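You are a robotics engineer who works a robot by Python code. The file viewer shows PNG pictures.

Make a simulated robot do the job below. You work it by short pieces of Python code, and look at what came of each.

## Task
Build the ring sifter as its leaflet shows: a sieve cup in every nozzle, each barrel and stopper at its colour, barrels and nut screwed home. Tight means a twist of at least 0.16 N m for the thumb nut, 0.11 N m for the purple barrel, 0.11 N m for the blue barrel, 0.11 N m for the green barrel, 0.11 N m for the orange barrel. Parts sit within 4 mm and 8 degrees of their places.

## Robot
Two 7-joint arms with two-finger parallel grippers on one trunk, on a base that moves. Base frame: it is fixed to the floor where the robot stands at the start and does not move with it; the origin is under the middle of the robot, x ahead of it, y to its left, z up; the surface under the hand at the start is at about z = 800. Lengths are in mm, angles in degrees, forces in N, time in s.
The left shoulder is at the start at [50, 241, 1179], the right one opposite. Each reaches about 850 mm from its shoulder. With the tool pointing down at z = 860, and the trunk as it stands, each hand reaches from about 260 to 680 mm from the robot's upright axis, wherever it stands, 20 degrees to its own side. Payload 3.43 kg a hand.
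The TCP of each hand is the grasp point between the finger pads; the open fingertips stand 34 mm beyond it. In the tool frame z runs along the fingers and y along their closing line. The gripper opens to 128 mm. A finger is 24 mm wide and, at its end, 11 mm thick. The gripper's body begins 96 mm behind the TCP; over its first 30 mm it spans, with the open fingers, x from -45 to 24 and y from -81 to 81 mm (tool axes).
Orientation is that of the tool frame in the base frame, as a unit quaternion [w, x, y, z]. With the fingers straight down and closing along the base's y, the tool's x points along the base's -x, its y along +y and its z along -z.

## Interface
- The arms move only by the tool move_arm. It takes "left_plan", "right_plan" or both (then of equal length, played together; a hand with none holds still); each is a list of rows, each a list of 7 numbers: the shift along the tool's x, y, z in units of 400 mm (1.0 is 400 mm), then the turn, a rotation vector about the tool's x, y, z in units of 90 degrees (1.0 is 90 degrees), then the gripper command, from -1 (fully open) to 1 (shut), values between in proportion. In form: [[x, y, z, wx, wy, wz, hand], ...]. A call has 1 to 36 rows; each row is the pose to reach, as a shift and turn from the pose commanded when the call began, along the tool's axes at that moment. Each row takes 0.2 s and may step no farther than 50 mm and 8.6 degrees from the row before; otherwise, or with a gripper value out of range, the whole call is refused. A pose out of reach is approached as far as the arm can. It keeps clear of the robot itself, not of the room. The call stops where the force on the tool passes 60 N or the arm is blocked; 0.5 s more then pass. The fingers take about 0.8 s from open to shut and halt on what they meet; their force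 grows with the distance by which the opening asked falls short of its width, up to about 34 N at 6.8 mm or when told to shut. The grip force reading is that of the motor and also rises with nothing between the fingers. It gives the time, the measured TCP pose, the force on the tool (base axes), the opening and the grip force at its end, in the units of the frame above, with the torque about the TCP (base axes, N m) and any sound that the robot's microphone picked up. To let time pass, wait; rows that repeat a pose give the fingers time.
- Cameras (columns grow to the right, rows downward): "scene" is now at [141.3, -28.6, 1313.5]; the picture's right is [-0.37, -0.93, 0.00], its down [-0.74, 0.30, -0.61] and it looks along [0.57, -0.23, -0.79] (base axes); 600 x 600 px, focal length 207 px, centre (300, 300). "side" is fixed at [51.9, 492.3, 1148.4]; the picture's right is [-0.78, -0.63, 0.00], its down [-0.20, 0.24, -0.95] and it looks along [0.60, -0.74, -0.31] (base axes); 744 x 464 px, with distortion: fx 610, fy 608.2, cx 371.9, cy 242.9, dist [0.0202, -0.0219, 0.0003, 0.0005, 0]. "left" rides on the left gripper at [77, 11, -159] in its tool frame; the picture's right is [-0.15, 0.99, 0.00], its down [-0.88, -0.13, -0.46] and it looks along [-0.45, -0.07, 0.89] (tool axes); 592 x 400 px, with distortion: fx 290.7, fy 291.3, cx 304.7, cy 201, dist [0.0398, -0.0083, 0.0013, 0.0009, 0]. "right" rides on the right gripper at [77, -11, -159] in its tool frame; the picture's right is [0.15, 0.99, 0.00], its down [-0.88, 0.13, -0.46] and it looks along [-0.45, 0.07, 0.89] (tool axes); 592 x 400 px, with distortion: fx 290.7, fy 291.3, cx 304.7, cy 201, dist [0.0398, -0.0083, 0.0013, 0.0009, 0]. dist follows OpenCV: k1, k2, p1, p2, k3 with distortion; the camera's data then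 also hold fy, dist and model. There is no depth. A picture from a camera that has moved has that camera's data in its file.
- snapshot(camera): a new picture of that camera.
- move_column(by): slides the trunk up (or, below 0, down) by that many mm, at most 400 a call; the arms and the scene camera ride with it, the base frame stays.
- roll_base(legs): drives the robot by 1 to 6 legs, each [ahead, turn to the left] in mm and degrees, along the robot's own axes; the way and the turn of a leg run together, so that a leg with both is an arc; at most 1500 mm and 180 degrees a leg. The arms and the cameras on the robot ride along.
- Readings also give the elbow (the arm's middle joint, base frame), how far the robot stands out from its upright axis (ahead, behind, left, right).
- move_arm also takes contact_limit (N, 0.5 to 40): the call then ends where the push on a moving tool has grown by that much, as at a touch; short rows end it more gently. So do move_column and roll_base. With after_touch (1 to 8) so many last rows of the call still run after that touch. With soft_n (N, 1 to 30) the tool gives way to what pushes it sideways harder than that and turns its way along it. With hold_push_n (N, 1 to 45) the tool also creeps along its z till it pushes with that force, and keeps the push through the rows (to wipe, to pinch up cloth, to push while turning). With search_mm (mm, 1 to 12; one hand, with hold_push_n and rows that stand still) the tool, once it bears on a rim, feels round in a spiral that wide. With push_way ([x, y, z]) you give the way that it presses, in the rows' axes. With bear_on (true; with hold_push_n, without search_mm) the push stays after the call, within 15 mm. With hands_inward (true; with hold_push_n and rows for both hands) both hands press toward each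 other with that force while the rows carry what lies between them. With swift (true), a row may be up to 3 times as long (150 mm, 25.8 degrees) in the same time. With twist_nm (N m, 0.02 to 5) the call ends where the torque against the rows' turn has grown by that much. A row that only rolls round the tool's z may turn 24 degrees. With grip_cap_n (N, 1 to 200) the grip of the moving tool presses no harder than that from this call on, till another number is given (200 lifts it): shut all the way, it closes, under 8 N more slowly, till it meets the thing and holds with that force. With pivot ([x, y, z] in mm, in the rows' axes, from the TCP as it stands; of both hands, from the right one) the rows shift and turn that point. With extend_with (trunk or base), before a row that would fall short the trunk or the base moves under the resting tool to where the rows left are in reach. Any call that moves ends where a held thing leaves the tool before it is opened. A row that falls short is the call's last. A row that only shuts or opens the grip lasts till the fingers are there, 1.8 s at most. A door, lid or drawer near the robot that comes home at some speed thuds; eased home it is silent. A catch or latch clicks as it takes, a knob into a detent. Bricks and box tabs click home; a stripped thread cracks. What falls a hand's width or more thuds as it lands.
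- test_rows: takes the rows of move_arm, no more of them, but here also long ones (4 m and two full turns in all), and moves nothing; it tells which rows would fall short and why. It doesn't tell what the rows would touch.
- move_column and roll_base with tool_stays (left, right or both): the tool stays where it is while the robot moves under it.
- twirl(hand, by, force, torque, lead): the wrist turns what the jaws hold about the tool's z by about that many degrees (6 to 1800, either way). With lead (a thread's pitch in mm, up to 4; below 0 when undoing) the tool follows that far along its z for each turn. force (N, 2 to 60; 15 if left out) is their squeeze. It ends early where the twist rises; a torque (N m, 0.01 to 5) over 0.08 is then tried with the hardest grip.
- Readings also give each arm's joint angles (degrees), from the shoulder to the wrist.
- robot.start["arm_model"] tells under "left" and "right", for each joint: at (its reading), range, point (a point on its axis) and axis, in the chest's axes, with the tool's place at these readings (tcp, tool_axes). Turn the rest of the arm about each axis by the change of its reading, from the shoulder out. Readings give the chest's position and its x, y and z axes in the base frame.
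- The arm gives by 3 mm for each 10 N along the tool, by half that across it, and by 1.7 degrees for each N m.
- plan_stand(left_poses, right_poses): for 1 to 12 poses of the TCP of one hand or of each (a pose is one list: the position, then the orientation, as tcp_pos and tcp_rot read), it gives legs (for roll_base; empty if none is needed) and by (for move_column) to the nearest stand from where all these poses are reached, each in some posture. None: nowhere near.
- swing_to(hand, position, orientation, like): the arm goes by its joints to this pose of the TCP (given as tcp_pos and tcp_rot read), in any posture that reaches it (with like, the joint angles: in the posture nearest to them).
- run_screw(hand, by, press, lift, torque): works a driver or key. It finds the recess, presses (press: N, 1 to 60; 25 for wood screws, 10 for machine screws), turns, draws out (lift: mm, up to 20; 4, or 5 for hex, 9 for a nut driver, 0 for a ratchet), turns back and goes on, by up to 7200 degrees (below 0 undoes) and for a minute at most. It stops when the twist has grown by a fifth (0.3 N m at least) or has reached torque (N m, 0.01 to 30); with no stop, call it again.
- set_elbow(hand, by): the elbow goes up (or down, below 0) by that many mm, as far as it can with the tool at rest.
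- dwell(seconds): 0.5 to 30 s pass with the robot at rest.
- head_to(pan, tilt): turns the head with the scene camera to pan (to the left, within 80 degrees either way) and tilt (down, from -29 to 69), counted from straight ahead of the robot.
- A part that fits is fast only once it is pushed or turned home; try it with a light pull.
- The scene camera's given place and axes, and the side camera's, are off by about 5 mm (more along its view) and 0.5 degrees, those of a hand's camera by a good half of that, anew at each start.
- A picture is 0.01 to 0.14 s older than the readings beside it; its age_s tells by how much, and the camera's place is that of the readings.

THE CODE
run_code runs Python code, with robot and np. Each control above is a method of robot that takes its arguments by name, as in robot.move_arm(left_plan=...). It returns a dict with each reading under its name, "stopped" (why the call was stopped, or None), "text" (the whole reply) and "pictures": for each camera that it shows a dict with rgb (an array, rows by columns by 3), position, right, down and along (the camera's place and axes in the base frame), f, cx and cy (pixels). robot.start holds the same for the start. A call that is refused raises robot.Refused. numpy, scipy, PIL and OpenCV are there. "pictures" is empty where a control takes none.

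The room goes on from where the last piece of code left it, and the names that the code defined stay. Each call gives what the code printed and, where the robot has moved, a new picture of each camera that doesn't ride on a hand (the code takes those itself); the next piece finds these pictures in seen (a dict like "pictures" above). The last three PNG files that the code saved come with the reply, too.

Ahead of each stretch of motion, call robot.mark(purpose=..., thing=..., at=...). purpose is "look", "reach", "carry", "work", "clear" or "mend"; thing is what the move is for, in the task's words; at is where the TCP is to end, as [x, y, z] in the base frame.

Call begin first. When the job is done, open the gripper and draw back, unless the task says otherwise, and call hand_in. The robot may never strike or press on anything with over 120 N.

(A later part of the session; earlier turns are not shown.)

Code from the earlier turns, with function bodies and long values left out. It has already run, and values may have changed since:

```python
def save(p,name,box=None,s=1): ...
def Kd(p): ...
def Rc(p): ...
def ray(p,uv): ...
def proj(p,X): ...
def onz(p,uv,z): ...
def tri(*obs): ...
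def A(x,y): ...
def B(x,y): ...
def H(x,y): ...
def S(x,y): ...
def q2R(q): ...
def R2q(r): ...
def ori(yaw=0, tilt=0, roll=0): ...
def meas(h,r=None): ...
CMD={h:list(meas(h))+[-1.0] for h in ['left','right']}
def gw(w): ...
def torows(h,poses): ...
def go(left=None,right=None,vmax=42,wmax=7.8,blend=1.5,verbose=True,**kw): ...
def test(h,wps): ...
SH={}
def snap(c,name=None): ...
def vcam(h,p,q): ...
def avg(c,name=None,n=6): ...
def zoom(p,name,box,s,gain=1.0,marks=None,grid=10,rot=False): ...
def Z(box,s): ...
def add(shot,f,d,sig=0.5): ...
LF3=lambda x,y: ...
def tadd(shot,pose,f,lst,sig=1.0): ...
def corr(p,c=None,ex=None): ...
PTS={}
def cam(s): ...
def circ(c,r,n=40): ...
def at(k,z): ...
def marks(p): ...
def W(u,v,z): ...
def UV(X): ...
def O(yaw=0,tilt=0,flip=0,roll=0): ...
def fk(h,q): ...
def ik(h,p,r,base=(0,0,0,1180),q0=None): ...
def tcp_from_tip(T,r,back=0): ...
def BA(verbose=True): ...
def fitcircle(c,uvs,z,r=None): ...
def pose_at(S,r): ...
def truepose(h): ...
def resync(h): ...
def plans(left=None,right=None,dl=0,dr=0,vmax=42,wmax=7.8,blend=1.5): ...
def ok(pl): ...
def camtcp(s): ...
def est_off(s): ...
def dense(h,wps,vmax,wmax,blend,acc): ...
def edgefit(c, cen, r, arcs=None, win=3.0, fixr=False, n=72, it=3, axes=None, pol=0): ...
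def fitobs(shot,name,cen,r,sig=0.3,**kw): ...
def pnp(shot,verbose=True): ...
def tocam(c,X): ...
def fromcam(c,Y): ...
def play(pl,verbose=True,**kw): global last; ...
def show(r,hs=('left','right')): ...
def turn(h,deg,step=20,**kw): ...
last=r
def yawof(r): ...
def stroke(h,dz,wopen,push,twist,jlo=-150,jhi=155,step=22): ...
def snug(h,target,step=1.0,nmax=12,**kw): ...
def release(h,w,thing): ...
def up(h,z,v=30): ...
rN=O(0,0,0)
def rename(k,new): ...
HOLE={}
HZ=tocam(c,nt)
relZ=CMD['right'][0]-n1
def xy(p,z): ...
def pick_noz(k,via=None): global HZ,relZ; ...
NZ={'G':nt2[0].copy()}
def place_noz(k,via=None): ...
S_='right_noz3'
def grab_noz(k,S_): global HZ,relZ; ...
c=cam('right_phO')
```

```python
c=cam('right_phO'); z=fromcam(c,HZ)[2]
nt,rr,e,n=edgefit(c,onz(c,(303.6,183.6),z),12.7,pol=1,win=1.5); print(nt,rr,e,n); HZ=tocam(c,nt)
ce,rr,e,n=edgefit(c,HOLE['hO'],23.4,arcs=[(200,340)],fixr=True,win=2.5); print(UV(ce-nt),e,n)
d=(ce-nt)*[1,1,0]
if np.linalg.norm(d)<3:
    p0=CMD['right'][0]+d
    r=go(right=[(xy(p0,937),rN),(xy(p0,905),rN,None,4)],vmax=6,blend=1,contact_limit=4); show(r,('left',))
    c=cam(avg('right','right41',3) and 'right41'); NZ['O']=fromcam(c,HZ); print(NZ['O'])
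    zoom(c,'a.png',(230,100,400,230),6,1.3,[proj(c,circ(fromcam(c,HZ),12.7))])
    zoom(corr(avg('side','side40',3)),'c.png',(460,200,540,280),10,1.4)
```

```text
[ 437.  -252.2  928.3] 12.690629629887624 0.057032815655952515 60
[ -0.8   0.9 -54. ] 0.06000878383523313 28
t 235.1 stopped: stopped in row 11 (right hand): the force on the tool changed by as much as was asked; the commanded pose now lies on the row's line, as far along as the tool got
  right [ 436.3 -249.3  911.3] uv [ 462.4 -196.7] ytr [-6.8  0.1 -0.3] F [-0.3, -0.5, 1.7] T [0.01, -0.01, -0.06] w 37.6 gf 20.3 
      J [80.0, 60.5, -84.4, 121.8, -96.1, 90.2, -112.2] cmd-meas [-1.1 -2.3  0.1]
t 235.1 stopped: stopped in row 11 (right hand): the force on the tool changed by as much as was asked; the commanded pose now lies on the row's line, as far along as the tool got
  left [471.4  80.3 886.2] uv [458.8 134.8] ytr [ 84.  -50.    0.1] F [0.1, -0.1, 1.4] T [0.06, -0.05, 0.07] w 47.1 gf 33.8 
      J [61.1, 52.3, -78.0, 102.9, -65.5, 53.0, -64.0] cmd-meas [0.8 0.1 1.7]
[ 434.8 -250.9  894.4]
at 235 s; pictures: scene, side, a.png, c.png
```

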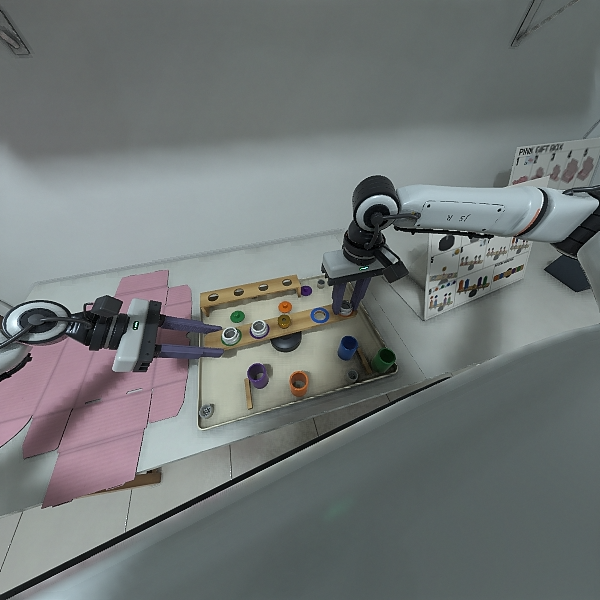

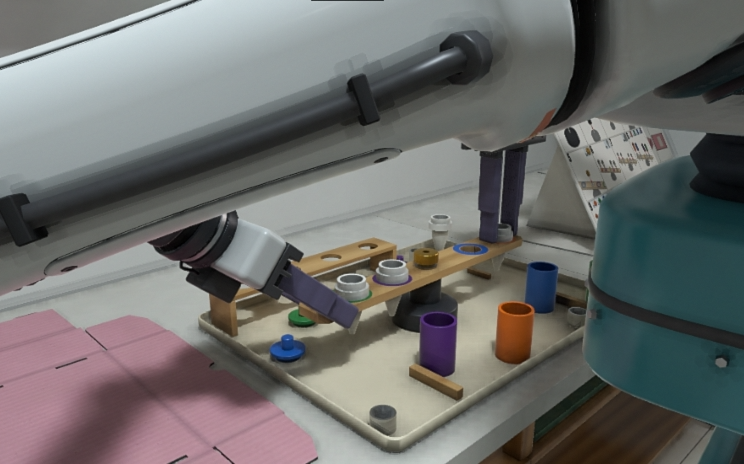

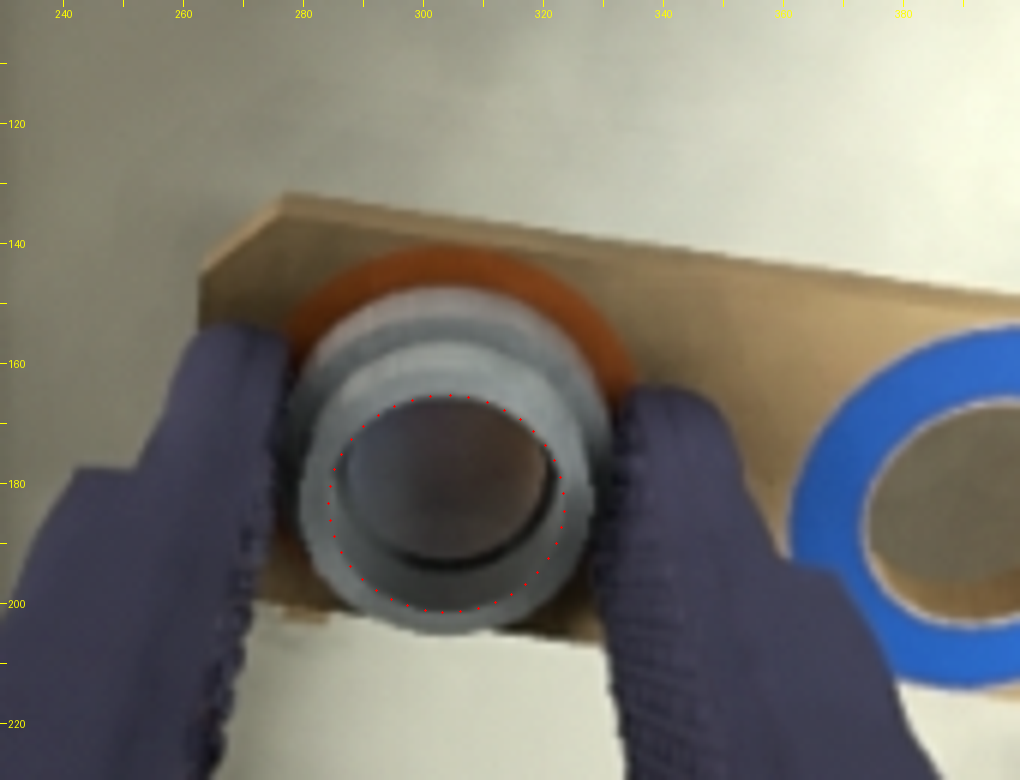

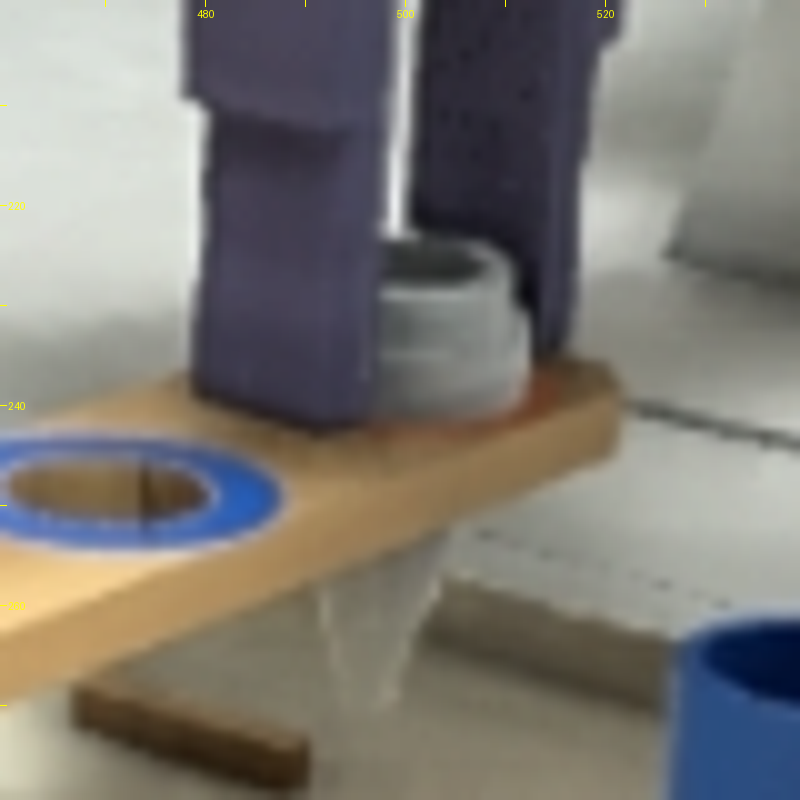

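```python
def grab_noz(k,S_):
    global HZ,relZ
    c=cam(S_); n1,rr,e,n=edgefit(c,PTS[k],12.7,pol=1,win=2.5,arcs=[(215,325)],fixr=True); o=est_off(S_); print(k,UV(n1),UV(PTS[k]),e,n,o)
    if np.linalg.norm(n1-PTS[k])>3: print('bad fit'); return
    go(right=[(xy(n1,888.5)+o,rN)],vmax=12,blend=1,verbose=False)
    r=play({'right':[(CMD['right'][0],rN,1.0)]},grip_cap_n=20)
    avg('right',S_+'g',3); c=cam(S_+'g'); nt,rr,e,n=edgefit(c,onz(c,(303.6,184),n1[2]),12.7,pol=1,win=2.5,arcs=[(215,325)],fixr=True); print(UV(nt),proj(c,nt),e)
    HZ=tocam(c,nt); relZ=CMD['right'][0]-n1; rename(k,k+'_old')
    return abs(r['right_gripper_width']-36.7)<1.5 and e<0.2
release('right',48,'nozzle')
k='noz4'
robot.mark(purpose='reach',thing='nozzle',at=list(at(k,888)))
pl=plans(None,[up('right',950),(at(k,950),rN,gw(50)),(at(k,917),rN,gw(50),18)])
if ok(pl):
    play(pl); S_='right_noz4'; avg('right',S_,3); c=cam(S_)
    zoom(c,'a.png',(200,20,520,280),4,1.2,[proj(c,circ(PTS[k],12.7))]+[proj(c,PTS[k]) for k in['cupC','spurple','r4']])
    if grab_noz(k,S_):
        r=place_noz('hB')
        if r: show(r,('left',)); c=cam('right_phB2'); zoom(c,'b.png',(150,100,520,260),4,1.0,[proj(c,circ(fromcam(c,HZ),12.7))])
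```

```text
t 238.0 stopped: None
  right [ 573.4 -309.   918.2] uv [ 605.5 -240. ] ytr [-6.9  0.  -0.2] F [-0.1, -1.0, 0.0] T [0.02, -0.02, 0.02] w 50.5 gf 0.2 
      J [81.6, 49.9, -81.8, 86.0, -95.7, 91.5, -137.5] cmd-meas [-2.4 -0.  -1.2]
noz4 [ 602.6 -238.9  869.1] [ 603.1 -240.3  869.1] 0.04558393157676349 22 [-1.8 -0.7 -1.4]
t 240.2 stopped: None
  right [ 569.5 -308.2  889.1] uv [ 601.6 -239.7] ytr [-6.9  0.  -0.2] F [-0.1, 0.3, 0.5] T [-0.01, -0.02, 0.01] w 37.5 gf 15.0 
      J [78.5, 50.2, -82.7, 86.5, -97.3, 88.1, -137.2] cmd-meas [-0.8 -0.1 -2. ]
[ 604.5 -238.2  869.1] [[303.5 186.3]] 0.056802069830125035
[ -1.9   1.1 -51.5] 0.035743750136678396 24
t 245.8 stopped: stopped in row 11 (right hand): the force on the tool changed by as much as was asked; the commanded pose now lies on the row's line, as far along as the tool got
  right [ 440.7 -185.6  911.7] uv [ 459.3 -132.9] ytr [-6.9  0.1 -0.2] F [0.1, 0.7, -0.1] T [0.02, 0.01, -0.06] w 37.4 gf 20.3 
      J [80.0, 48.8, -84.8, 119.6, -96.9, 91.4, -102.7] cmd-meas [-1.  -1.2 -0.1]
top [ 442.7 -185.   891.7]
t 245.8 stopped: stopped in row 11 (right hand): the force on the tool changed by as much as was asked; the commanded pose now lies on the row's line, as far along as the tool got
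  left [471.5  80.1 888.1] uv [458.9 134.6] ytr [ 83.9 -49.8   0.2] F [0.4, 0.0, -0.4] T [-0.05, 0.03, 0.06] w 47.1 gf 34.0 
      J [61.0, 52.3, -78.1, 103.0, -65.8, 52.9, -63.8] cmd-meas [ 0.7  0.3 -0.2]
at 246 s; pictures: scene, side, a.png, b.png
```

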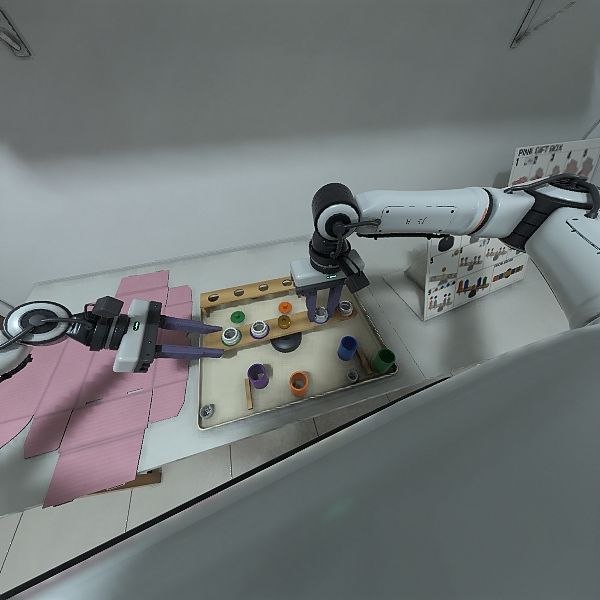

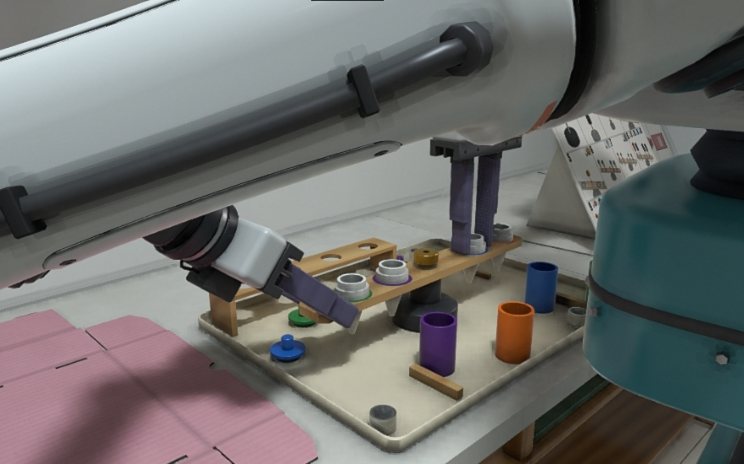

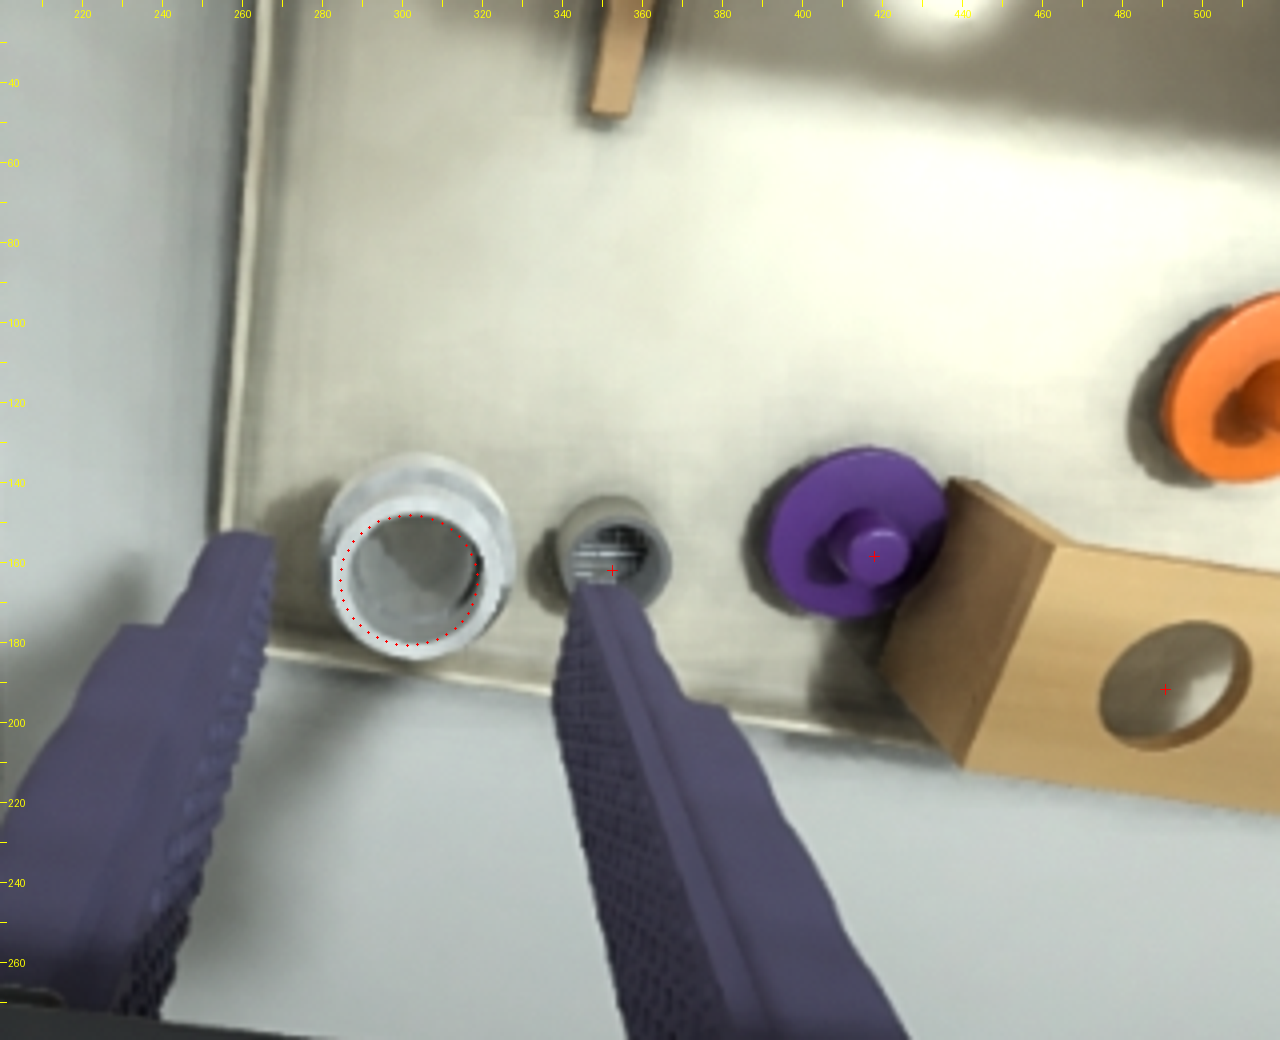

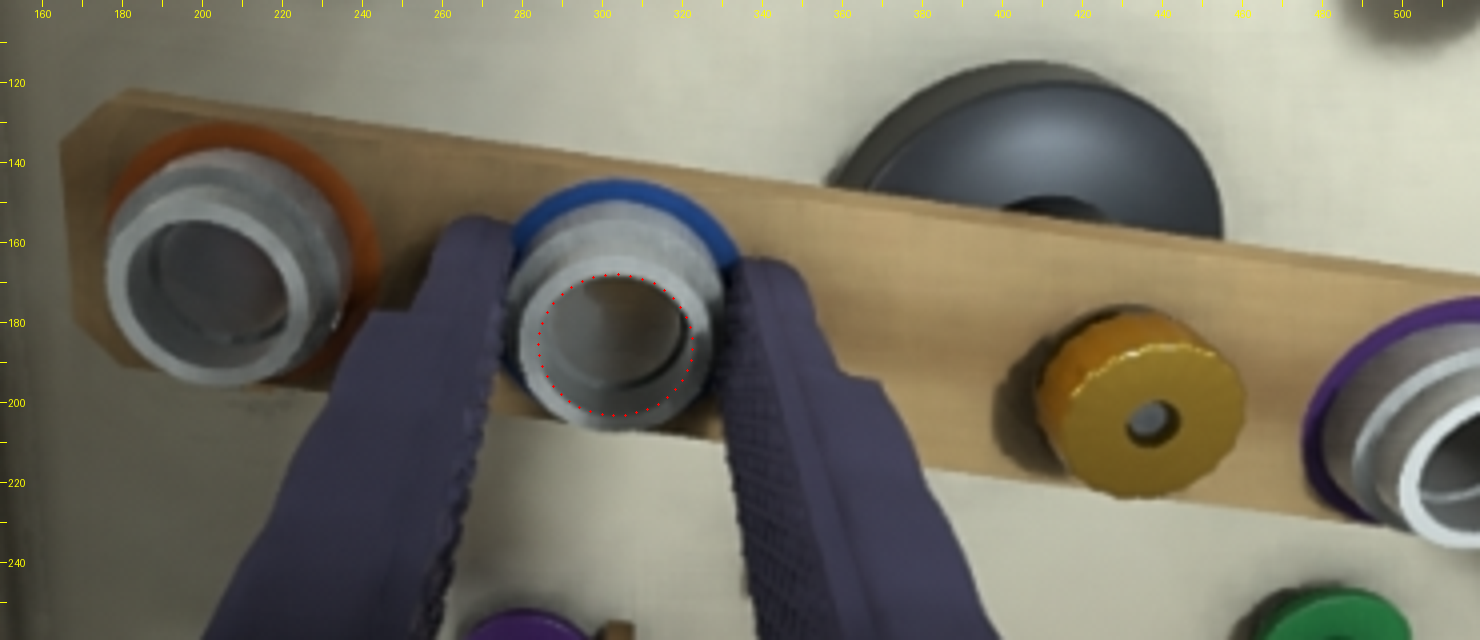

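```python
release('right',48,'nozzle')
k='cupC'
robot.mark(purpose='reach',thing='sieve cup',at=list(at(k,848.5)))
o=np.array([-1.5,-0.7,-1.4])
pl=plans(None,[up('right',948),(at(k,935)+o+W(-20,0,0),rN,gw(35)),(at(k,868)+o,rN,gw(35),22)])
if ok(pl):
    play(pl); S_='right_cupC'; avg('right',S_,4); c=cam(S_)
    ct,rr,e,n=edgefit(c,PTS[k],11.7,win=3,arcs=[(20,160)],fixr=True); print(UV(ct),UV(PTS[k]),e,n,est_off(S_))
    zoom(c,'a.png',(240,110,380,230),8,1.2,[proj(c,circ(ct,11.7))])
```

```text
t 249.2 stopped: None
  right [ 583.8 -262.7  865. ] uv [ 610.5 -192.8] ytr [-6.8  0.1 -0.1] F [-0.2, 0.4, 0.8] T [0.01, -0.01, -0.02] w 35.4 gf 0.0 
      J [77.1, 42.6, -84.3, 82.3, -99.2, 85.8, -133.7] cmd-meas [-1.  -0.8  1.6]
[ 610.7 -192.6  821. ] [ 611.  -192.9  821. ] 0.08027672334349756 28 [-1.  -1.1  1.3]
at 249 s; pictures: scene, side, a.png
```

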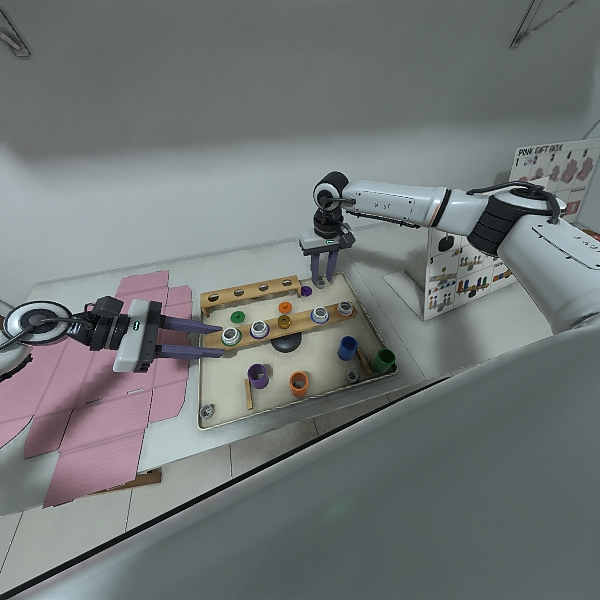

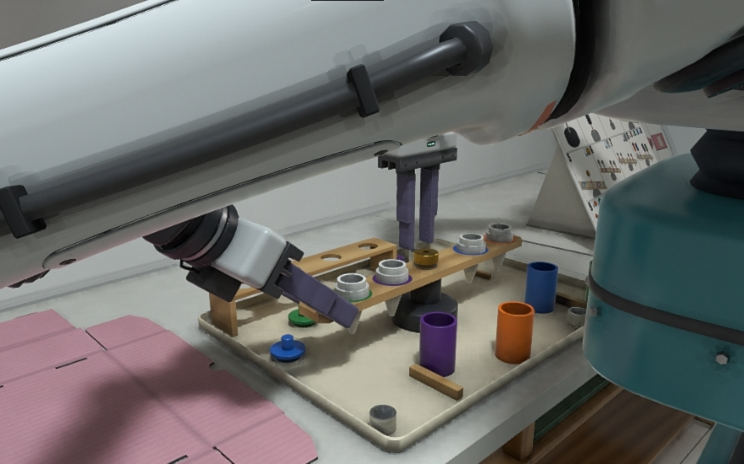

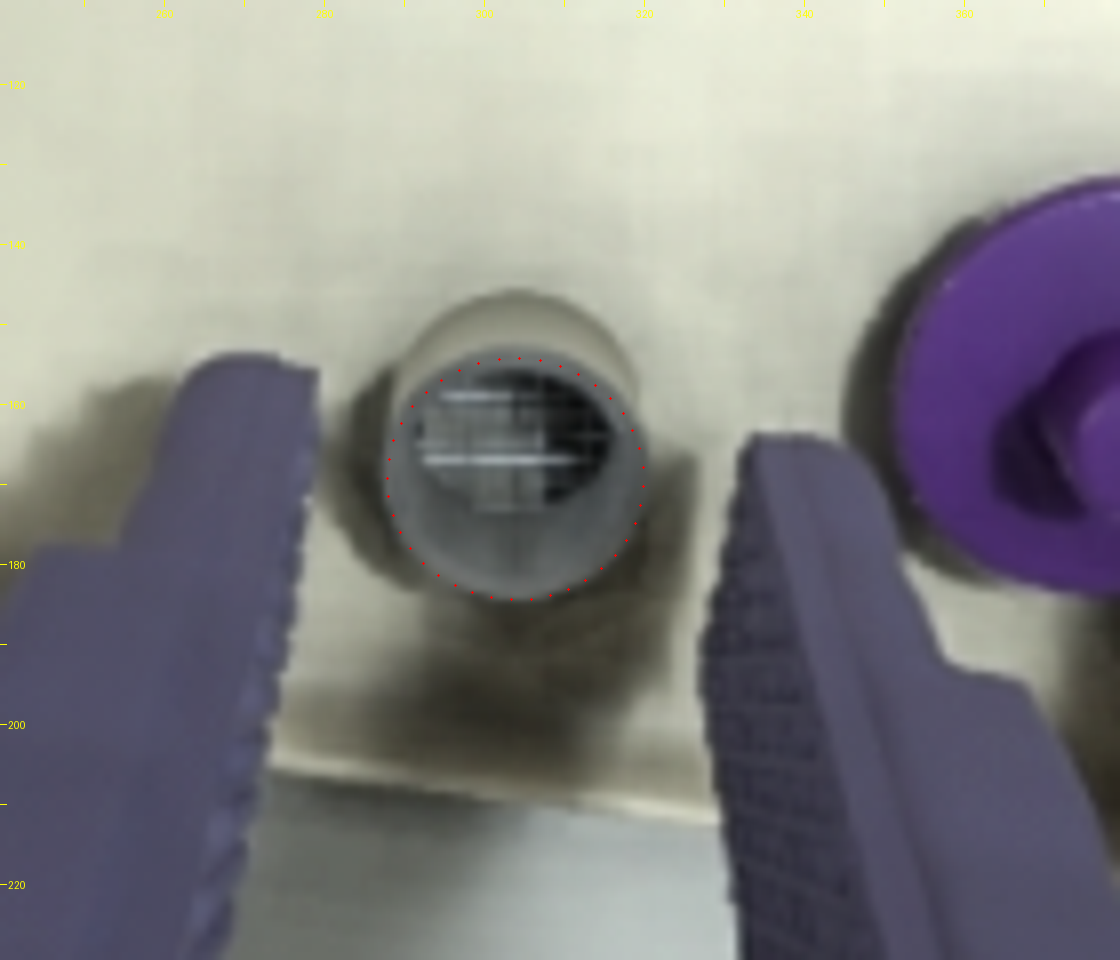

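```python
ct,rr,e,n=edgefit(c,ct,12.1,win=1.5); print(UV(ct),rr,e); RC=rr
o=est_off('right_cupC')
go(right=[(xy(ct,848.5)+o,rN)],vmax=10,blend=1,verbose=False)
r=play({'right':[(CMD['right'][0],rN,1.0)]},grip_cap_n=10)
avg('right','right42',4); c=cam('right42')
ct2,rr,e,n=edgefit(c,onz(c,(303.6,179),821),RC,win=3,arcs=[(30,150),(220,320)]); print(UV(ct2),rr,e,n)
zoom(c,'a.png',(260,135,350,215),9,1.3,[proj(c,circ(ct2,rr))])
HC=tocam(c,ct2); relC=CMD['right'][0]-xy(ct,804.1)
rename('cupC','cupC_old')
if abs(r['right_gripper_width']-23.5)<2:
    tg=xy(NZ['B'],892)+relC
    robot.mark(purpose='carry',thing='sieve cup',at=list(tg-[0,0,11]))
    go(right=[up('right',935,30),(tg+W(27,0,5),rN,None,28)])
    avg('right','right43',4); c=cam('right43'); ch=fromcam(c,HC)
    nz,rr,e,n=edgefit(c,xy(NZ['B'],892),12.7,pol=1,win=4); print(UV(nz),rr,e,n,UV(nz-ch))
    zoom(c,'b.png',(250,100,360,215),8,1.2,[proj(c,circ(ch,RC)),proj(c,circ(nz,rr)),proj(c,circ(ch-[0,0,17],RC))])
```

```text
[ 610.1 -192.6  821. ] 12.142679326513962 0.06157930855528441
t 251.6 stopped: None
  right [ 584.1 -263.2  849.5] uv [ 610.8 -193.3] ytr [-6.8  0.1 -0.1] F [0.5, -0.5, -0.1] T [-0.01, -0.03, 0.03] w 23.5 gf 9.6 
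      J [75.6, 42.4, -84.9, 81.6, -100.0, 84.0, -133.9] cmd-meas [-1.6 -0.4  0.3]
[ 611.5 -193.6  821. ] 12.297489539309895 0.03789455826061674 42
t 254.1 stopped: None
  right [ 467.3 -188.1  943. ] uv [ 486.1 -132.3] ytr [-6.8  0.1 -0.1] F [0.4, 0.3, -0.2] T [0.03, -0.01, 0.02] w 23.2 gf 9.1 
      J [83.3, 46.8, -82.1, 113.9, -93.2, 94.8, -106.4] cmd-meas [ 1.2 -1.1 -0.3]
[ 460.9 -133.2  892. ] 12.813397071013044 0.040489708649859416 72 [-26.2  -1.7 -20.6]
at 254 s; pictures: scene, side, a.png, b.png
```

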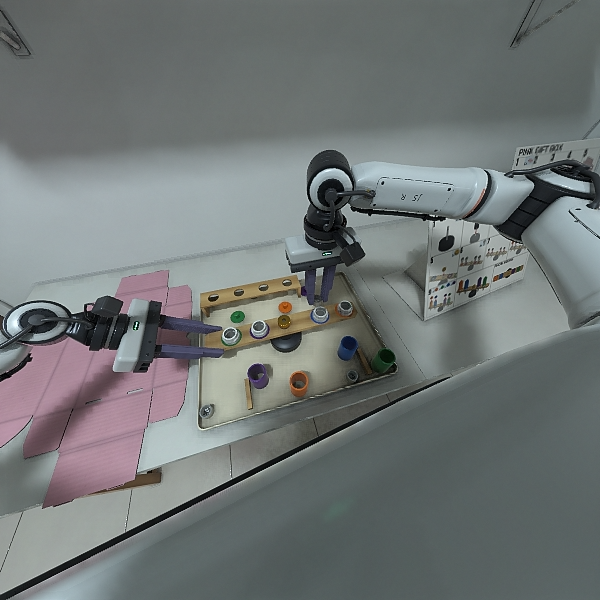

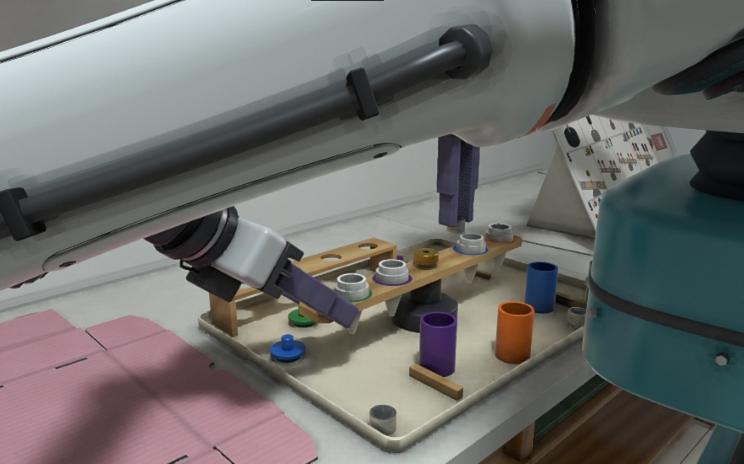

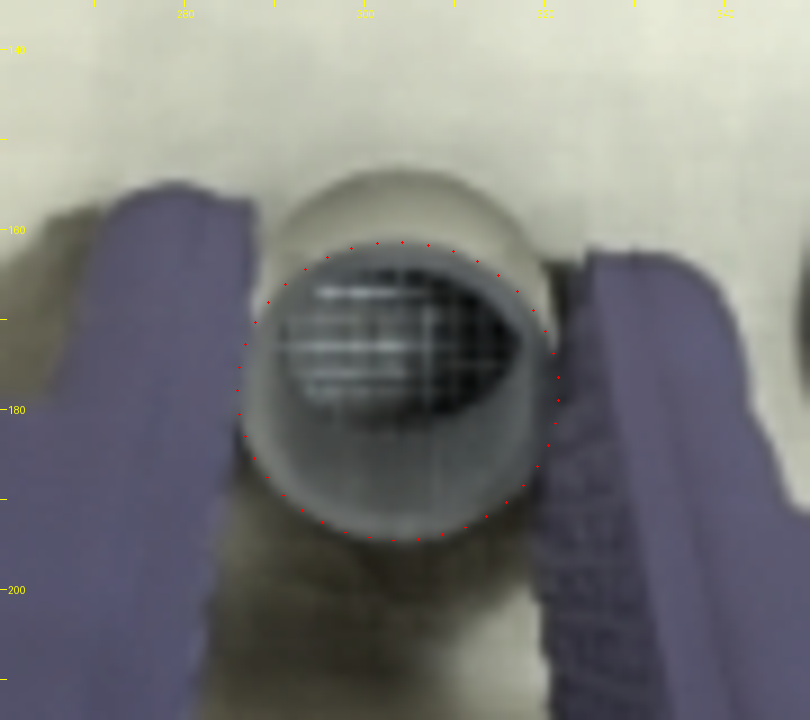

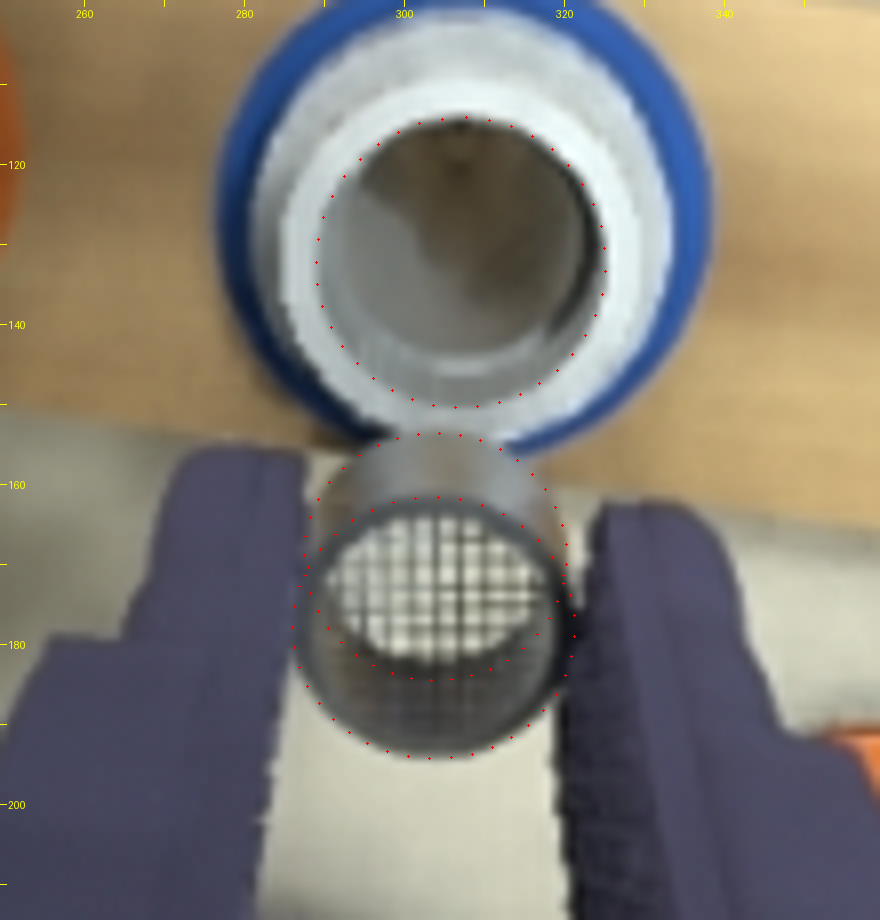

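```python
d=nz-ch+W(0.3,0,0)
r=go(right=[(CMD['right'][0]+[d[0],d[1],d[2]+17+2.5],rN)],vmax=12,blend=1,verbose=False)
avg('right','right44',4); c=cam('right44'); ch=fromcam(c,HC)
nz2,rr,e,n=edgefit(c,ch-[0,0,19.5],16,win=2,arcs=[(205,335)],fixr=True); print(UV(nz2-ch),e,n)
print(edgefit(cam('right43'),nz,16,win=1.5,arcs=[(190,350)]),nz)
zoom(c,'b.png',(260,125,350,205),11,1.1,[proj(c,circ(nz2,16)),proj(c,circ(ch-[0,0,17],RC))])
```

```text
[  1.1  -0.8 -19.5] 0.13160078799613562 20
(array([ 442.1, -186.1,  892. ]), np.float64(15.91355766390271), 0.06493481377500127, 32) [ 442.2 -186.1  892. ]
at 255 s; pictures: scene, side, b.png
```

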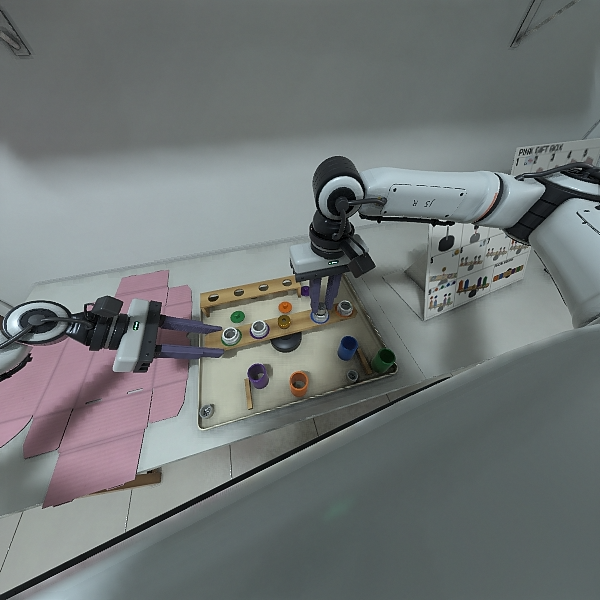

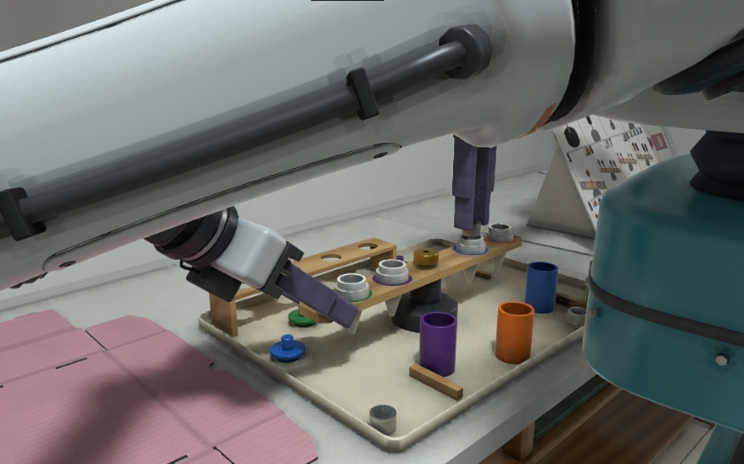

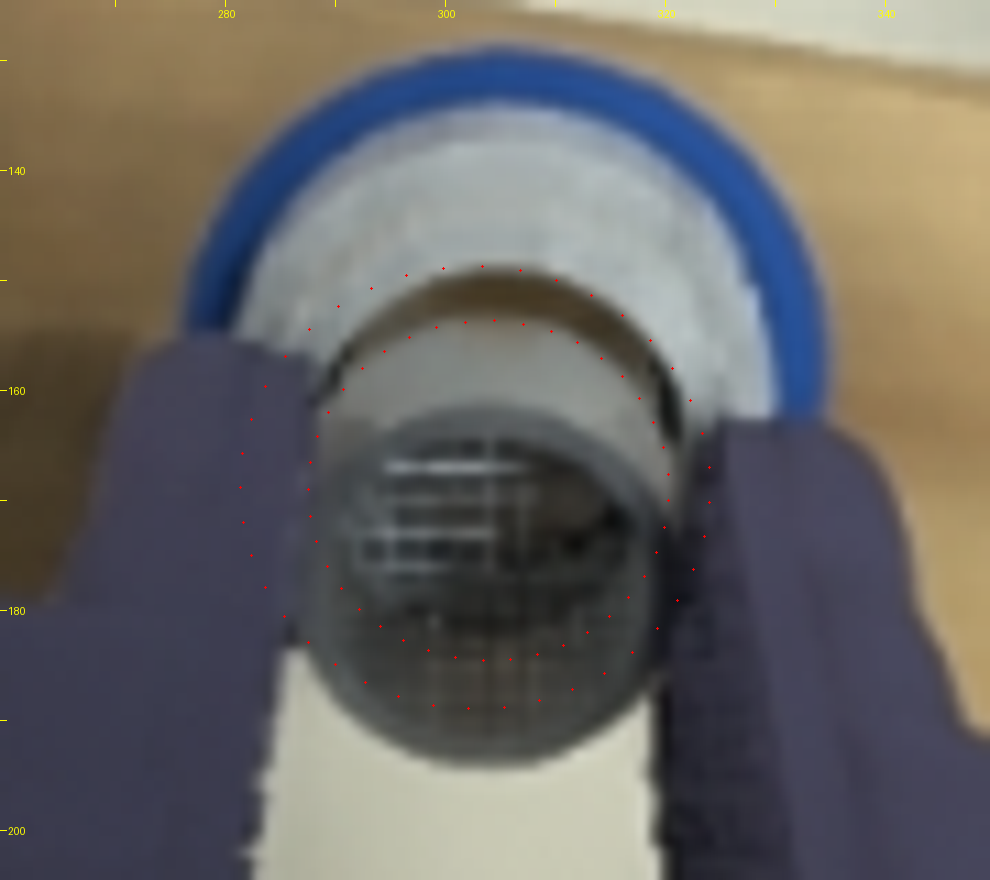

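```python
c=cam('right44'); ch=fromcam(c,HC); print(ch,meas('right')[0],CMD['right'][0], SH['right43']['position'],SH['right44']['position'])
nz2,rr,e,n=edgefit(c,ch-[2,0,19.5],12.75,win=2,arcs=[(215,350)],fixr=True,pol=1); print(UV(nz2-ch),e,n)
ring=edgefit(c,ch-[2,0,36.2],23.4,win=3,arcs=[(190,355)]); print(UV(ring[0]-ch),ring[1:])
c3=cam('right43'); ring3=edgefit(c3,xy(nz,875.3),23.4,win=3,arcs=[(140,50)]); print(UV(ring3[0]-nz),ring3[1:])
print('cam-rel move', UV(c['position']-c3['position']), UV((c['position']-ring[0])-(c3['position']-ring3[0])))
s=corr(avg('side','side44',4)); zoom(s,'a.png',(445,205,500,260),16,1.4,[proj(s,circ(xy(nz,892),15.9,24)),proj(s,circ(ch-[0,0,17],12.15,24))])
```

```text
[ 444.  -187.9  912. ] [ 442.9 -187.   942.3] [ 442.6 -187.8  941.6] [ 389.  -188.8 1101.6] [ 364.7 -189.3 1101. ]
[ -2.2   0.4 -19.5] 0.06339973735462323 27
[ -2.    0.7 -36.2] (np.float64(23.36059862576672), 0.03164310493730559, 33)
[  0.3   0.3 -16.7] (np.float64(23.519171069649914), 0.06227672366326001, 54)
cam-rel move [-24.1  -3.3  -0.6] [-23.9  -2.2  -1.1]
at 255 s; pictures: a.png
```

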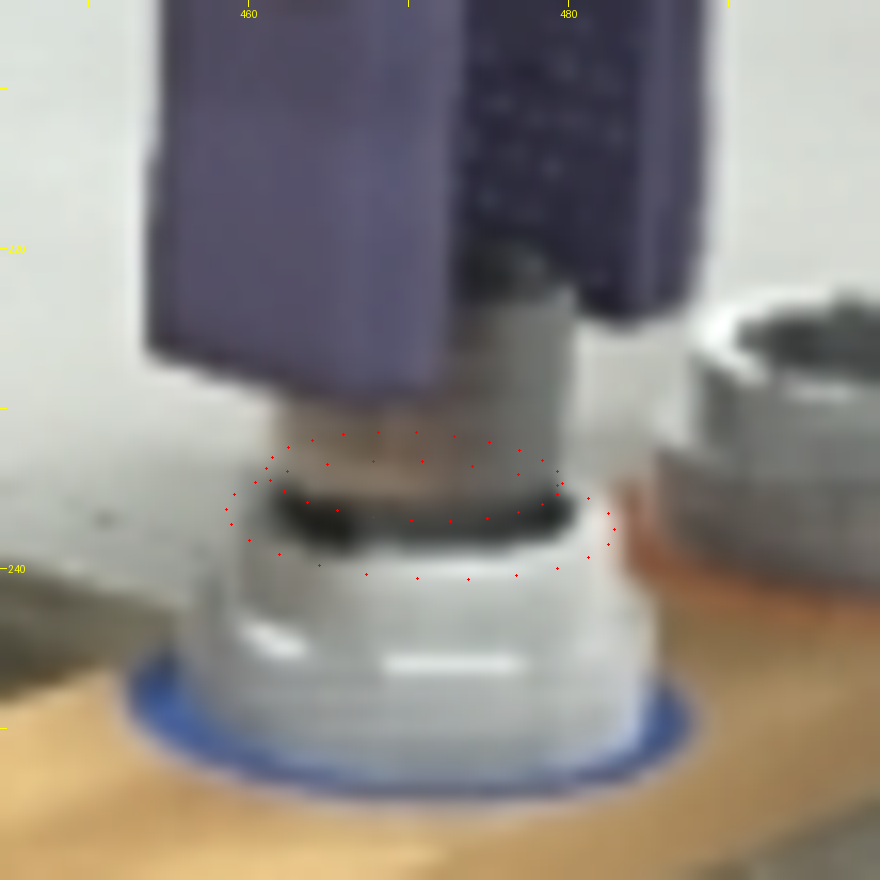

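```python
def cupgap(name,gap):
    avg('right',name,4); c=cam(name); ch=fromcam(c,HC)
    nz2,rr,e,n=edgefit(c,ch-[0.5,0,17+gap],12.75,win=2,arcs=[(215,340)],fixr=True,pol=1)
    ring=edgefit(c,ch-[0.5,0,33.7+gap],23.4,win=3,arcs=[(190,355)],fixr=True)
    print('bore',UV(nz2-ch),round(e,2),'ring',UV(ring[0]-ch)); return c,ch,nz2,ring[0]
go(right=[(CMD['right'][0]+W(-2.1,0.5,-0.7),rN)],vmax=3,blend=1,verbose=False)
c,ch,nz2,ring=cupgap('right45',1.8)
zoom(c,'b.png',(260,125,350,205),9,1.1,[proj(c,circ(nz2,12.75)),proj(c,circ(ch-[0,0,17],RC))])
d=(ring-ch-W(0.25,0.3,0))*[1,1,0]
if np.linalg.norm(d)<1:
    p0=CMD['right'][0]+d
    r=go(right=[(p0+[0,0,-1],rN,None,1),(p0+[0,0,-15],rN)],vmax=2.5,blend=1,contact_limit=2.5)
    c=cam(avg('right','right46',3) and 'right46'); print('cup top',fromcam(c,HC))
    zoom(c,'a.png',(260,125,350,205),9,1.1,[proj(c,circ(fromcam(c,HC),RC))])
```

```text
bore [ -0.1   0.1 -18.8] 0.06 ring [  0.6   0.2 -35.5]
t 257.9 stopped: stopped in row 8 (right hand): the force on the tool changed by as much as was asked; the commanded pose now lies on the row's line, as far along as the tool got
  right [ 442.7 -186.8  930.3] uv [ 461.5 -133.9] ytr [-6.8 -0.   0. ] F [0.3, 0.3, 0.6] T [0.03, -0.04, 0.01] w 23.2 gf 9.4 
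      J [81.4, 48.7, -82.6, 119.7, -94.6, 93.7, -102.7] cmd-meas [-1.8 -0.4  0. ]
cup top [ 442.8 -186.2  899.2]
at 258 s; pictures: scene, side, b.png, a.png
```

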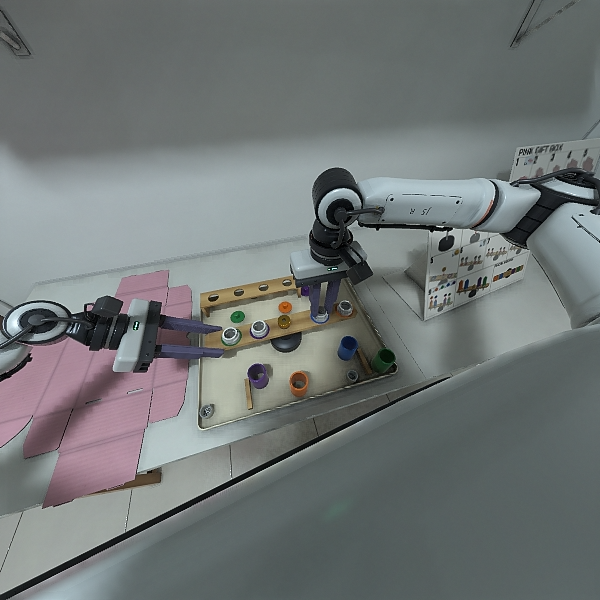

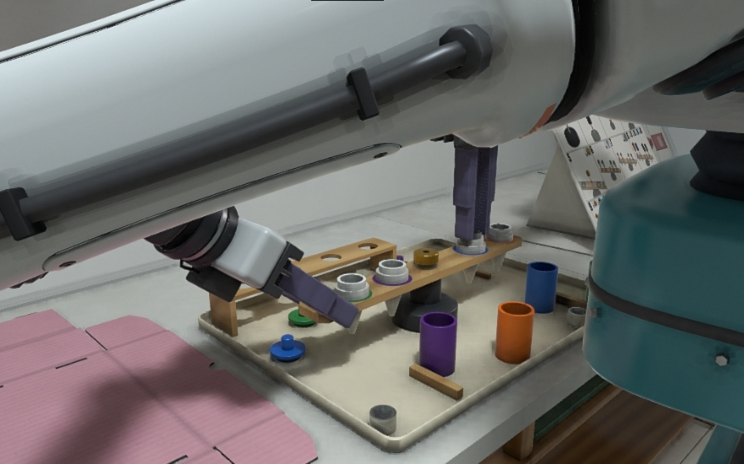

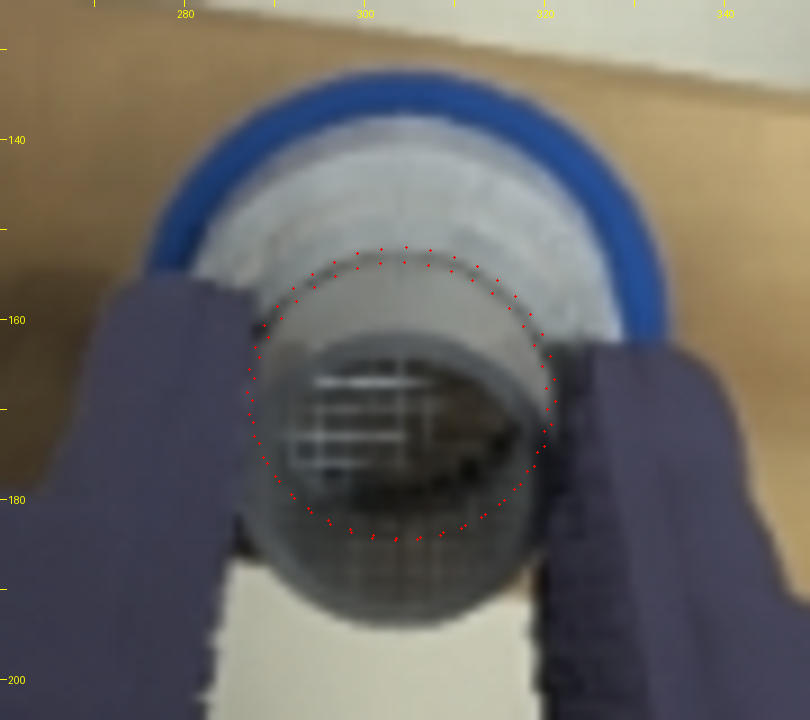

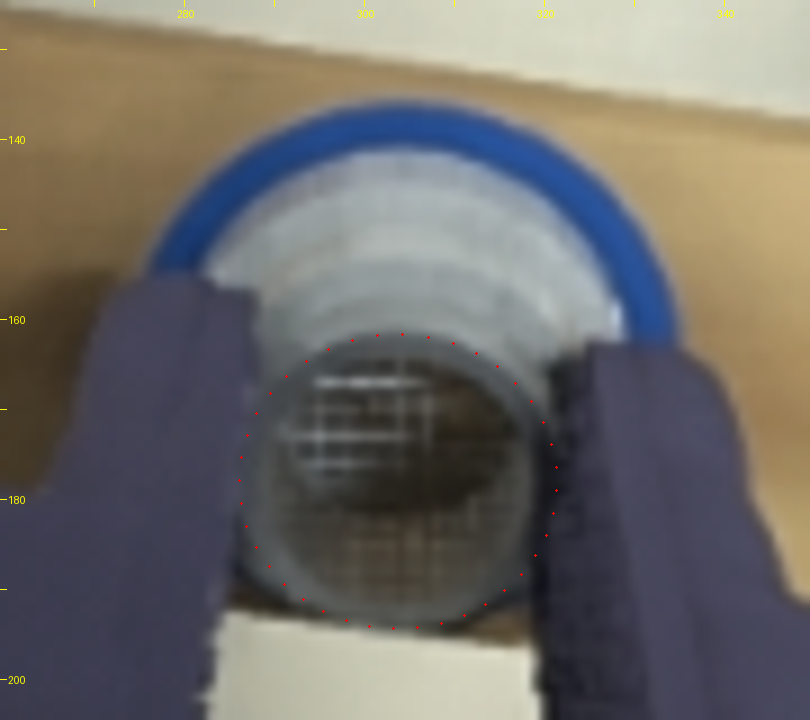

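```python
release('right',34,'sieve cup')
c=cam(avg('right','right47',3) and 'right47'); ch=fromcam(c,HC); print(edgefit(c,ch,RC,win=2,arcs=[(30,150),(220,320)]),ch)
zoom(corr(avg('side','side47',3)),'b.png',(445,205,500,260),12,1.4)
rD=O(0,-5,180)
print(UV(PTS['cupD']))
Rw=[up('right',955),(W(560,-60,950),O(0,0,90),gw(34)),(W(648,19,925),O(0,-3,180),gw(34)),(W(652,19,880),rD,gw(34),20)]
pl=plans(None,Rw)
robot.mark(purpose='reach',thing='sieve cup behind the rack',at=list(W(646,19,850)))
if ok(plans(None,Rw+[(W(645,19,849),O(0,-7,180))])):
    play(pl); S_='right_cupD'; avg('right',S_,4); c=cam(S_)
    zoom(c,'a.png',(130,80,480,290),4,1.3,[proj(c,circ(PTS['cupD'],12.15))]+[proj(c,PTS[k]) for k in['r1','r2','r3','r4']])
```

```text
(array([ 443. , -186.4,  899.2]), np.float64(12.538042393930088), 0.12319527046165298, 40) [ 442.8 -186.2  899.2]
[627.6  19.9 821.2]
t 264.5 stopped: None
  right [651.6 -56.6 878.8] uv [653.8  19.8] ytr [173.2   5.2   0.2] F [-0.2, -0.4, -0.6] T [-0.03, -0.02, 0.02] w 34.5 gf 0.1 
      J [81.0, -3.1, -80.8, 30.5, -99.8, 91.2, 39.9] cmd-meas [-1.8 -0.6  1.2]
at 265 s; pictures: scene, side, b.png, a.png
```

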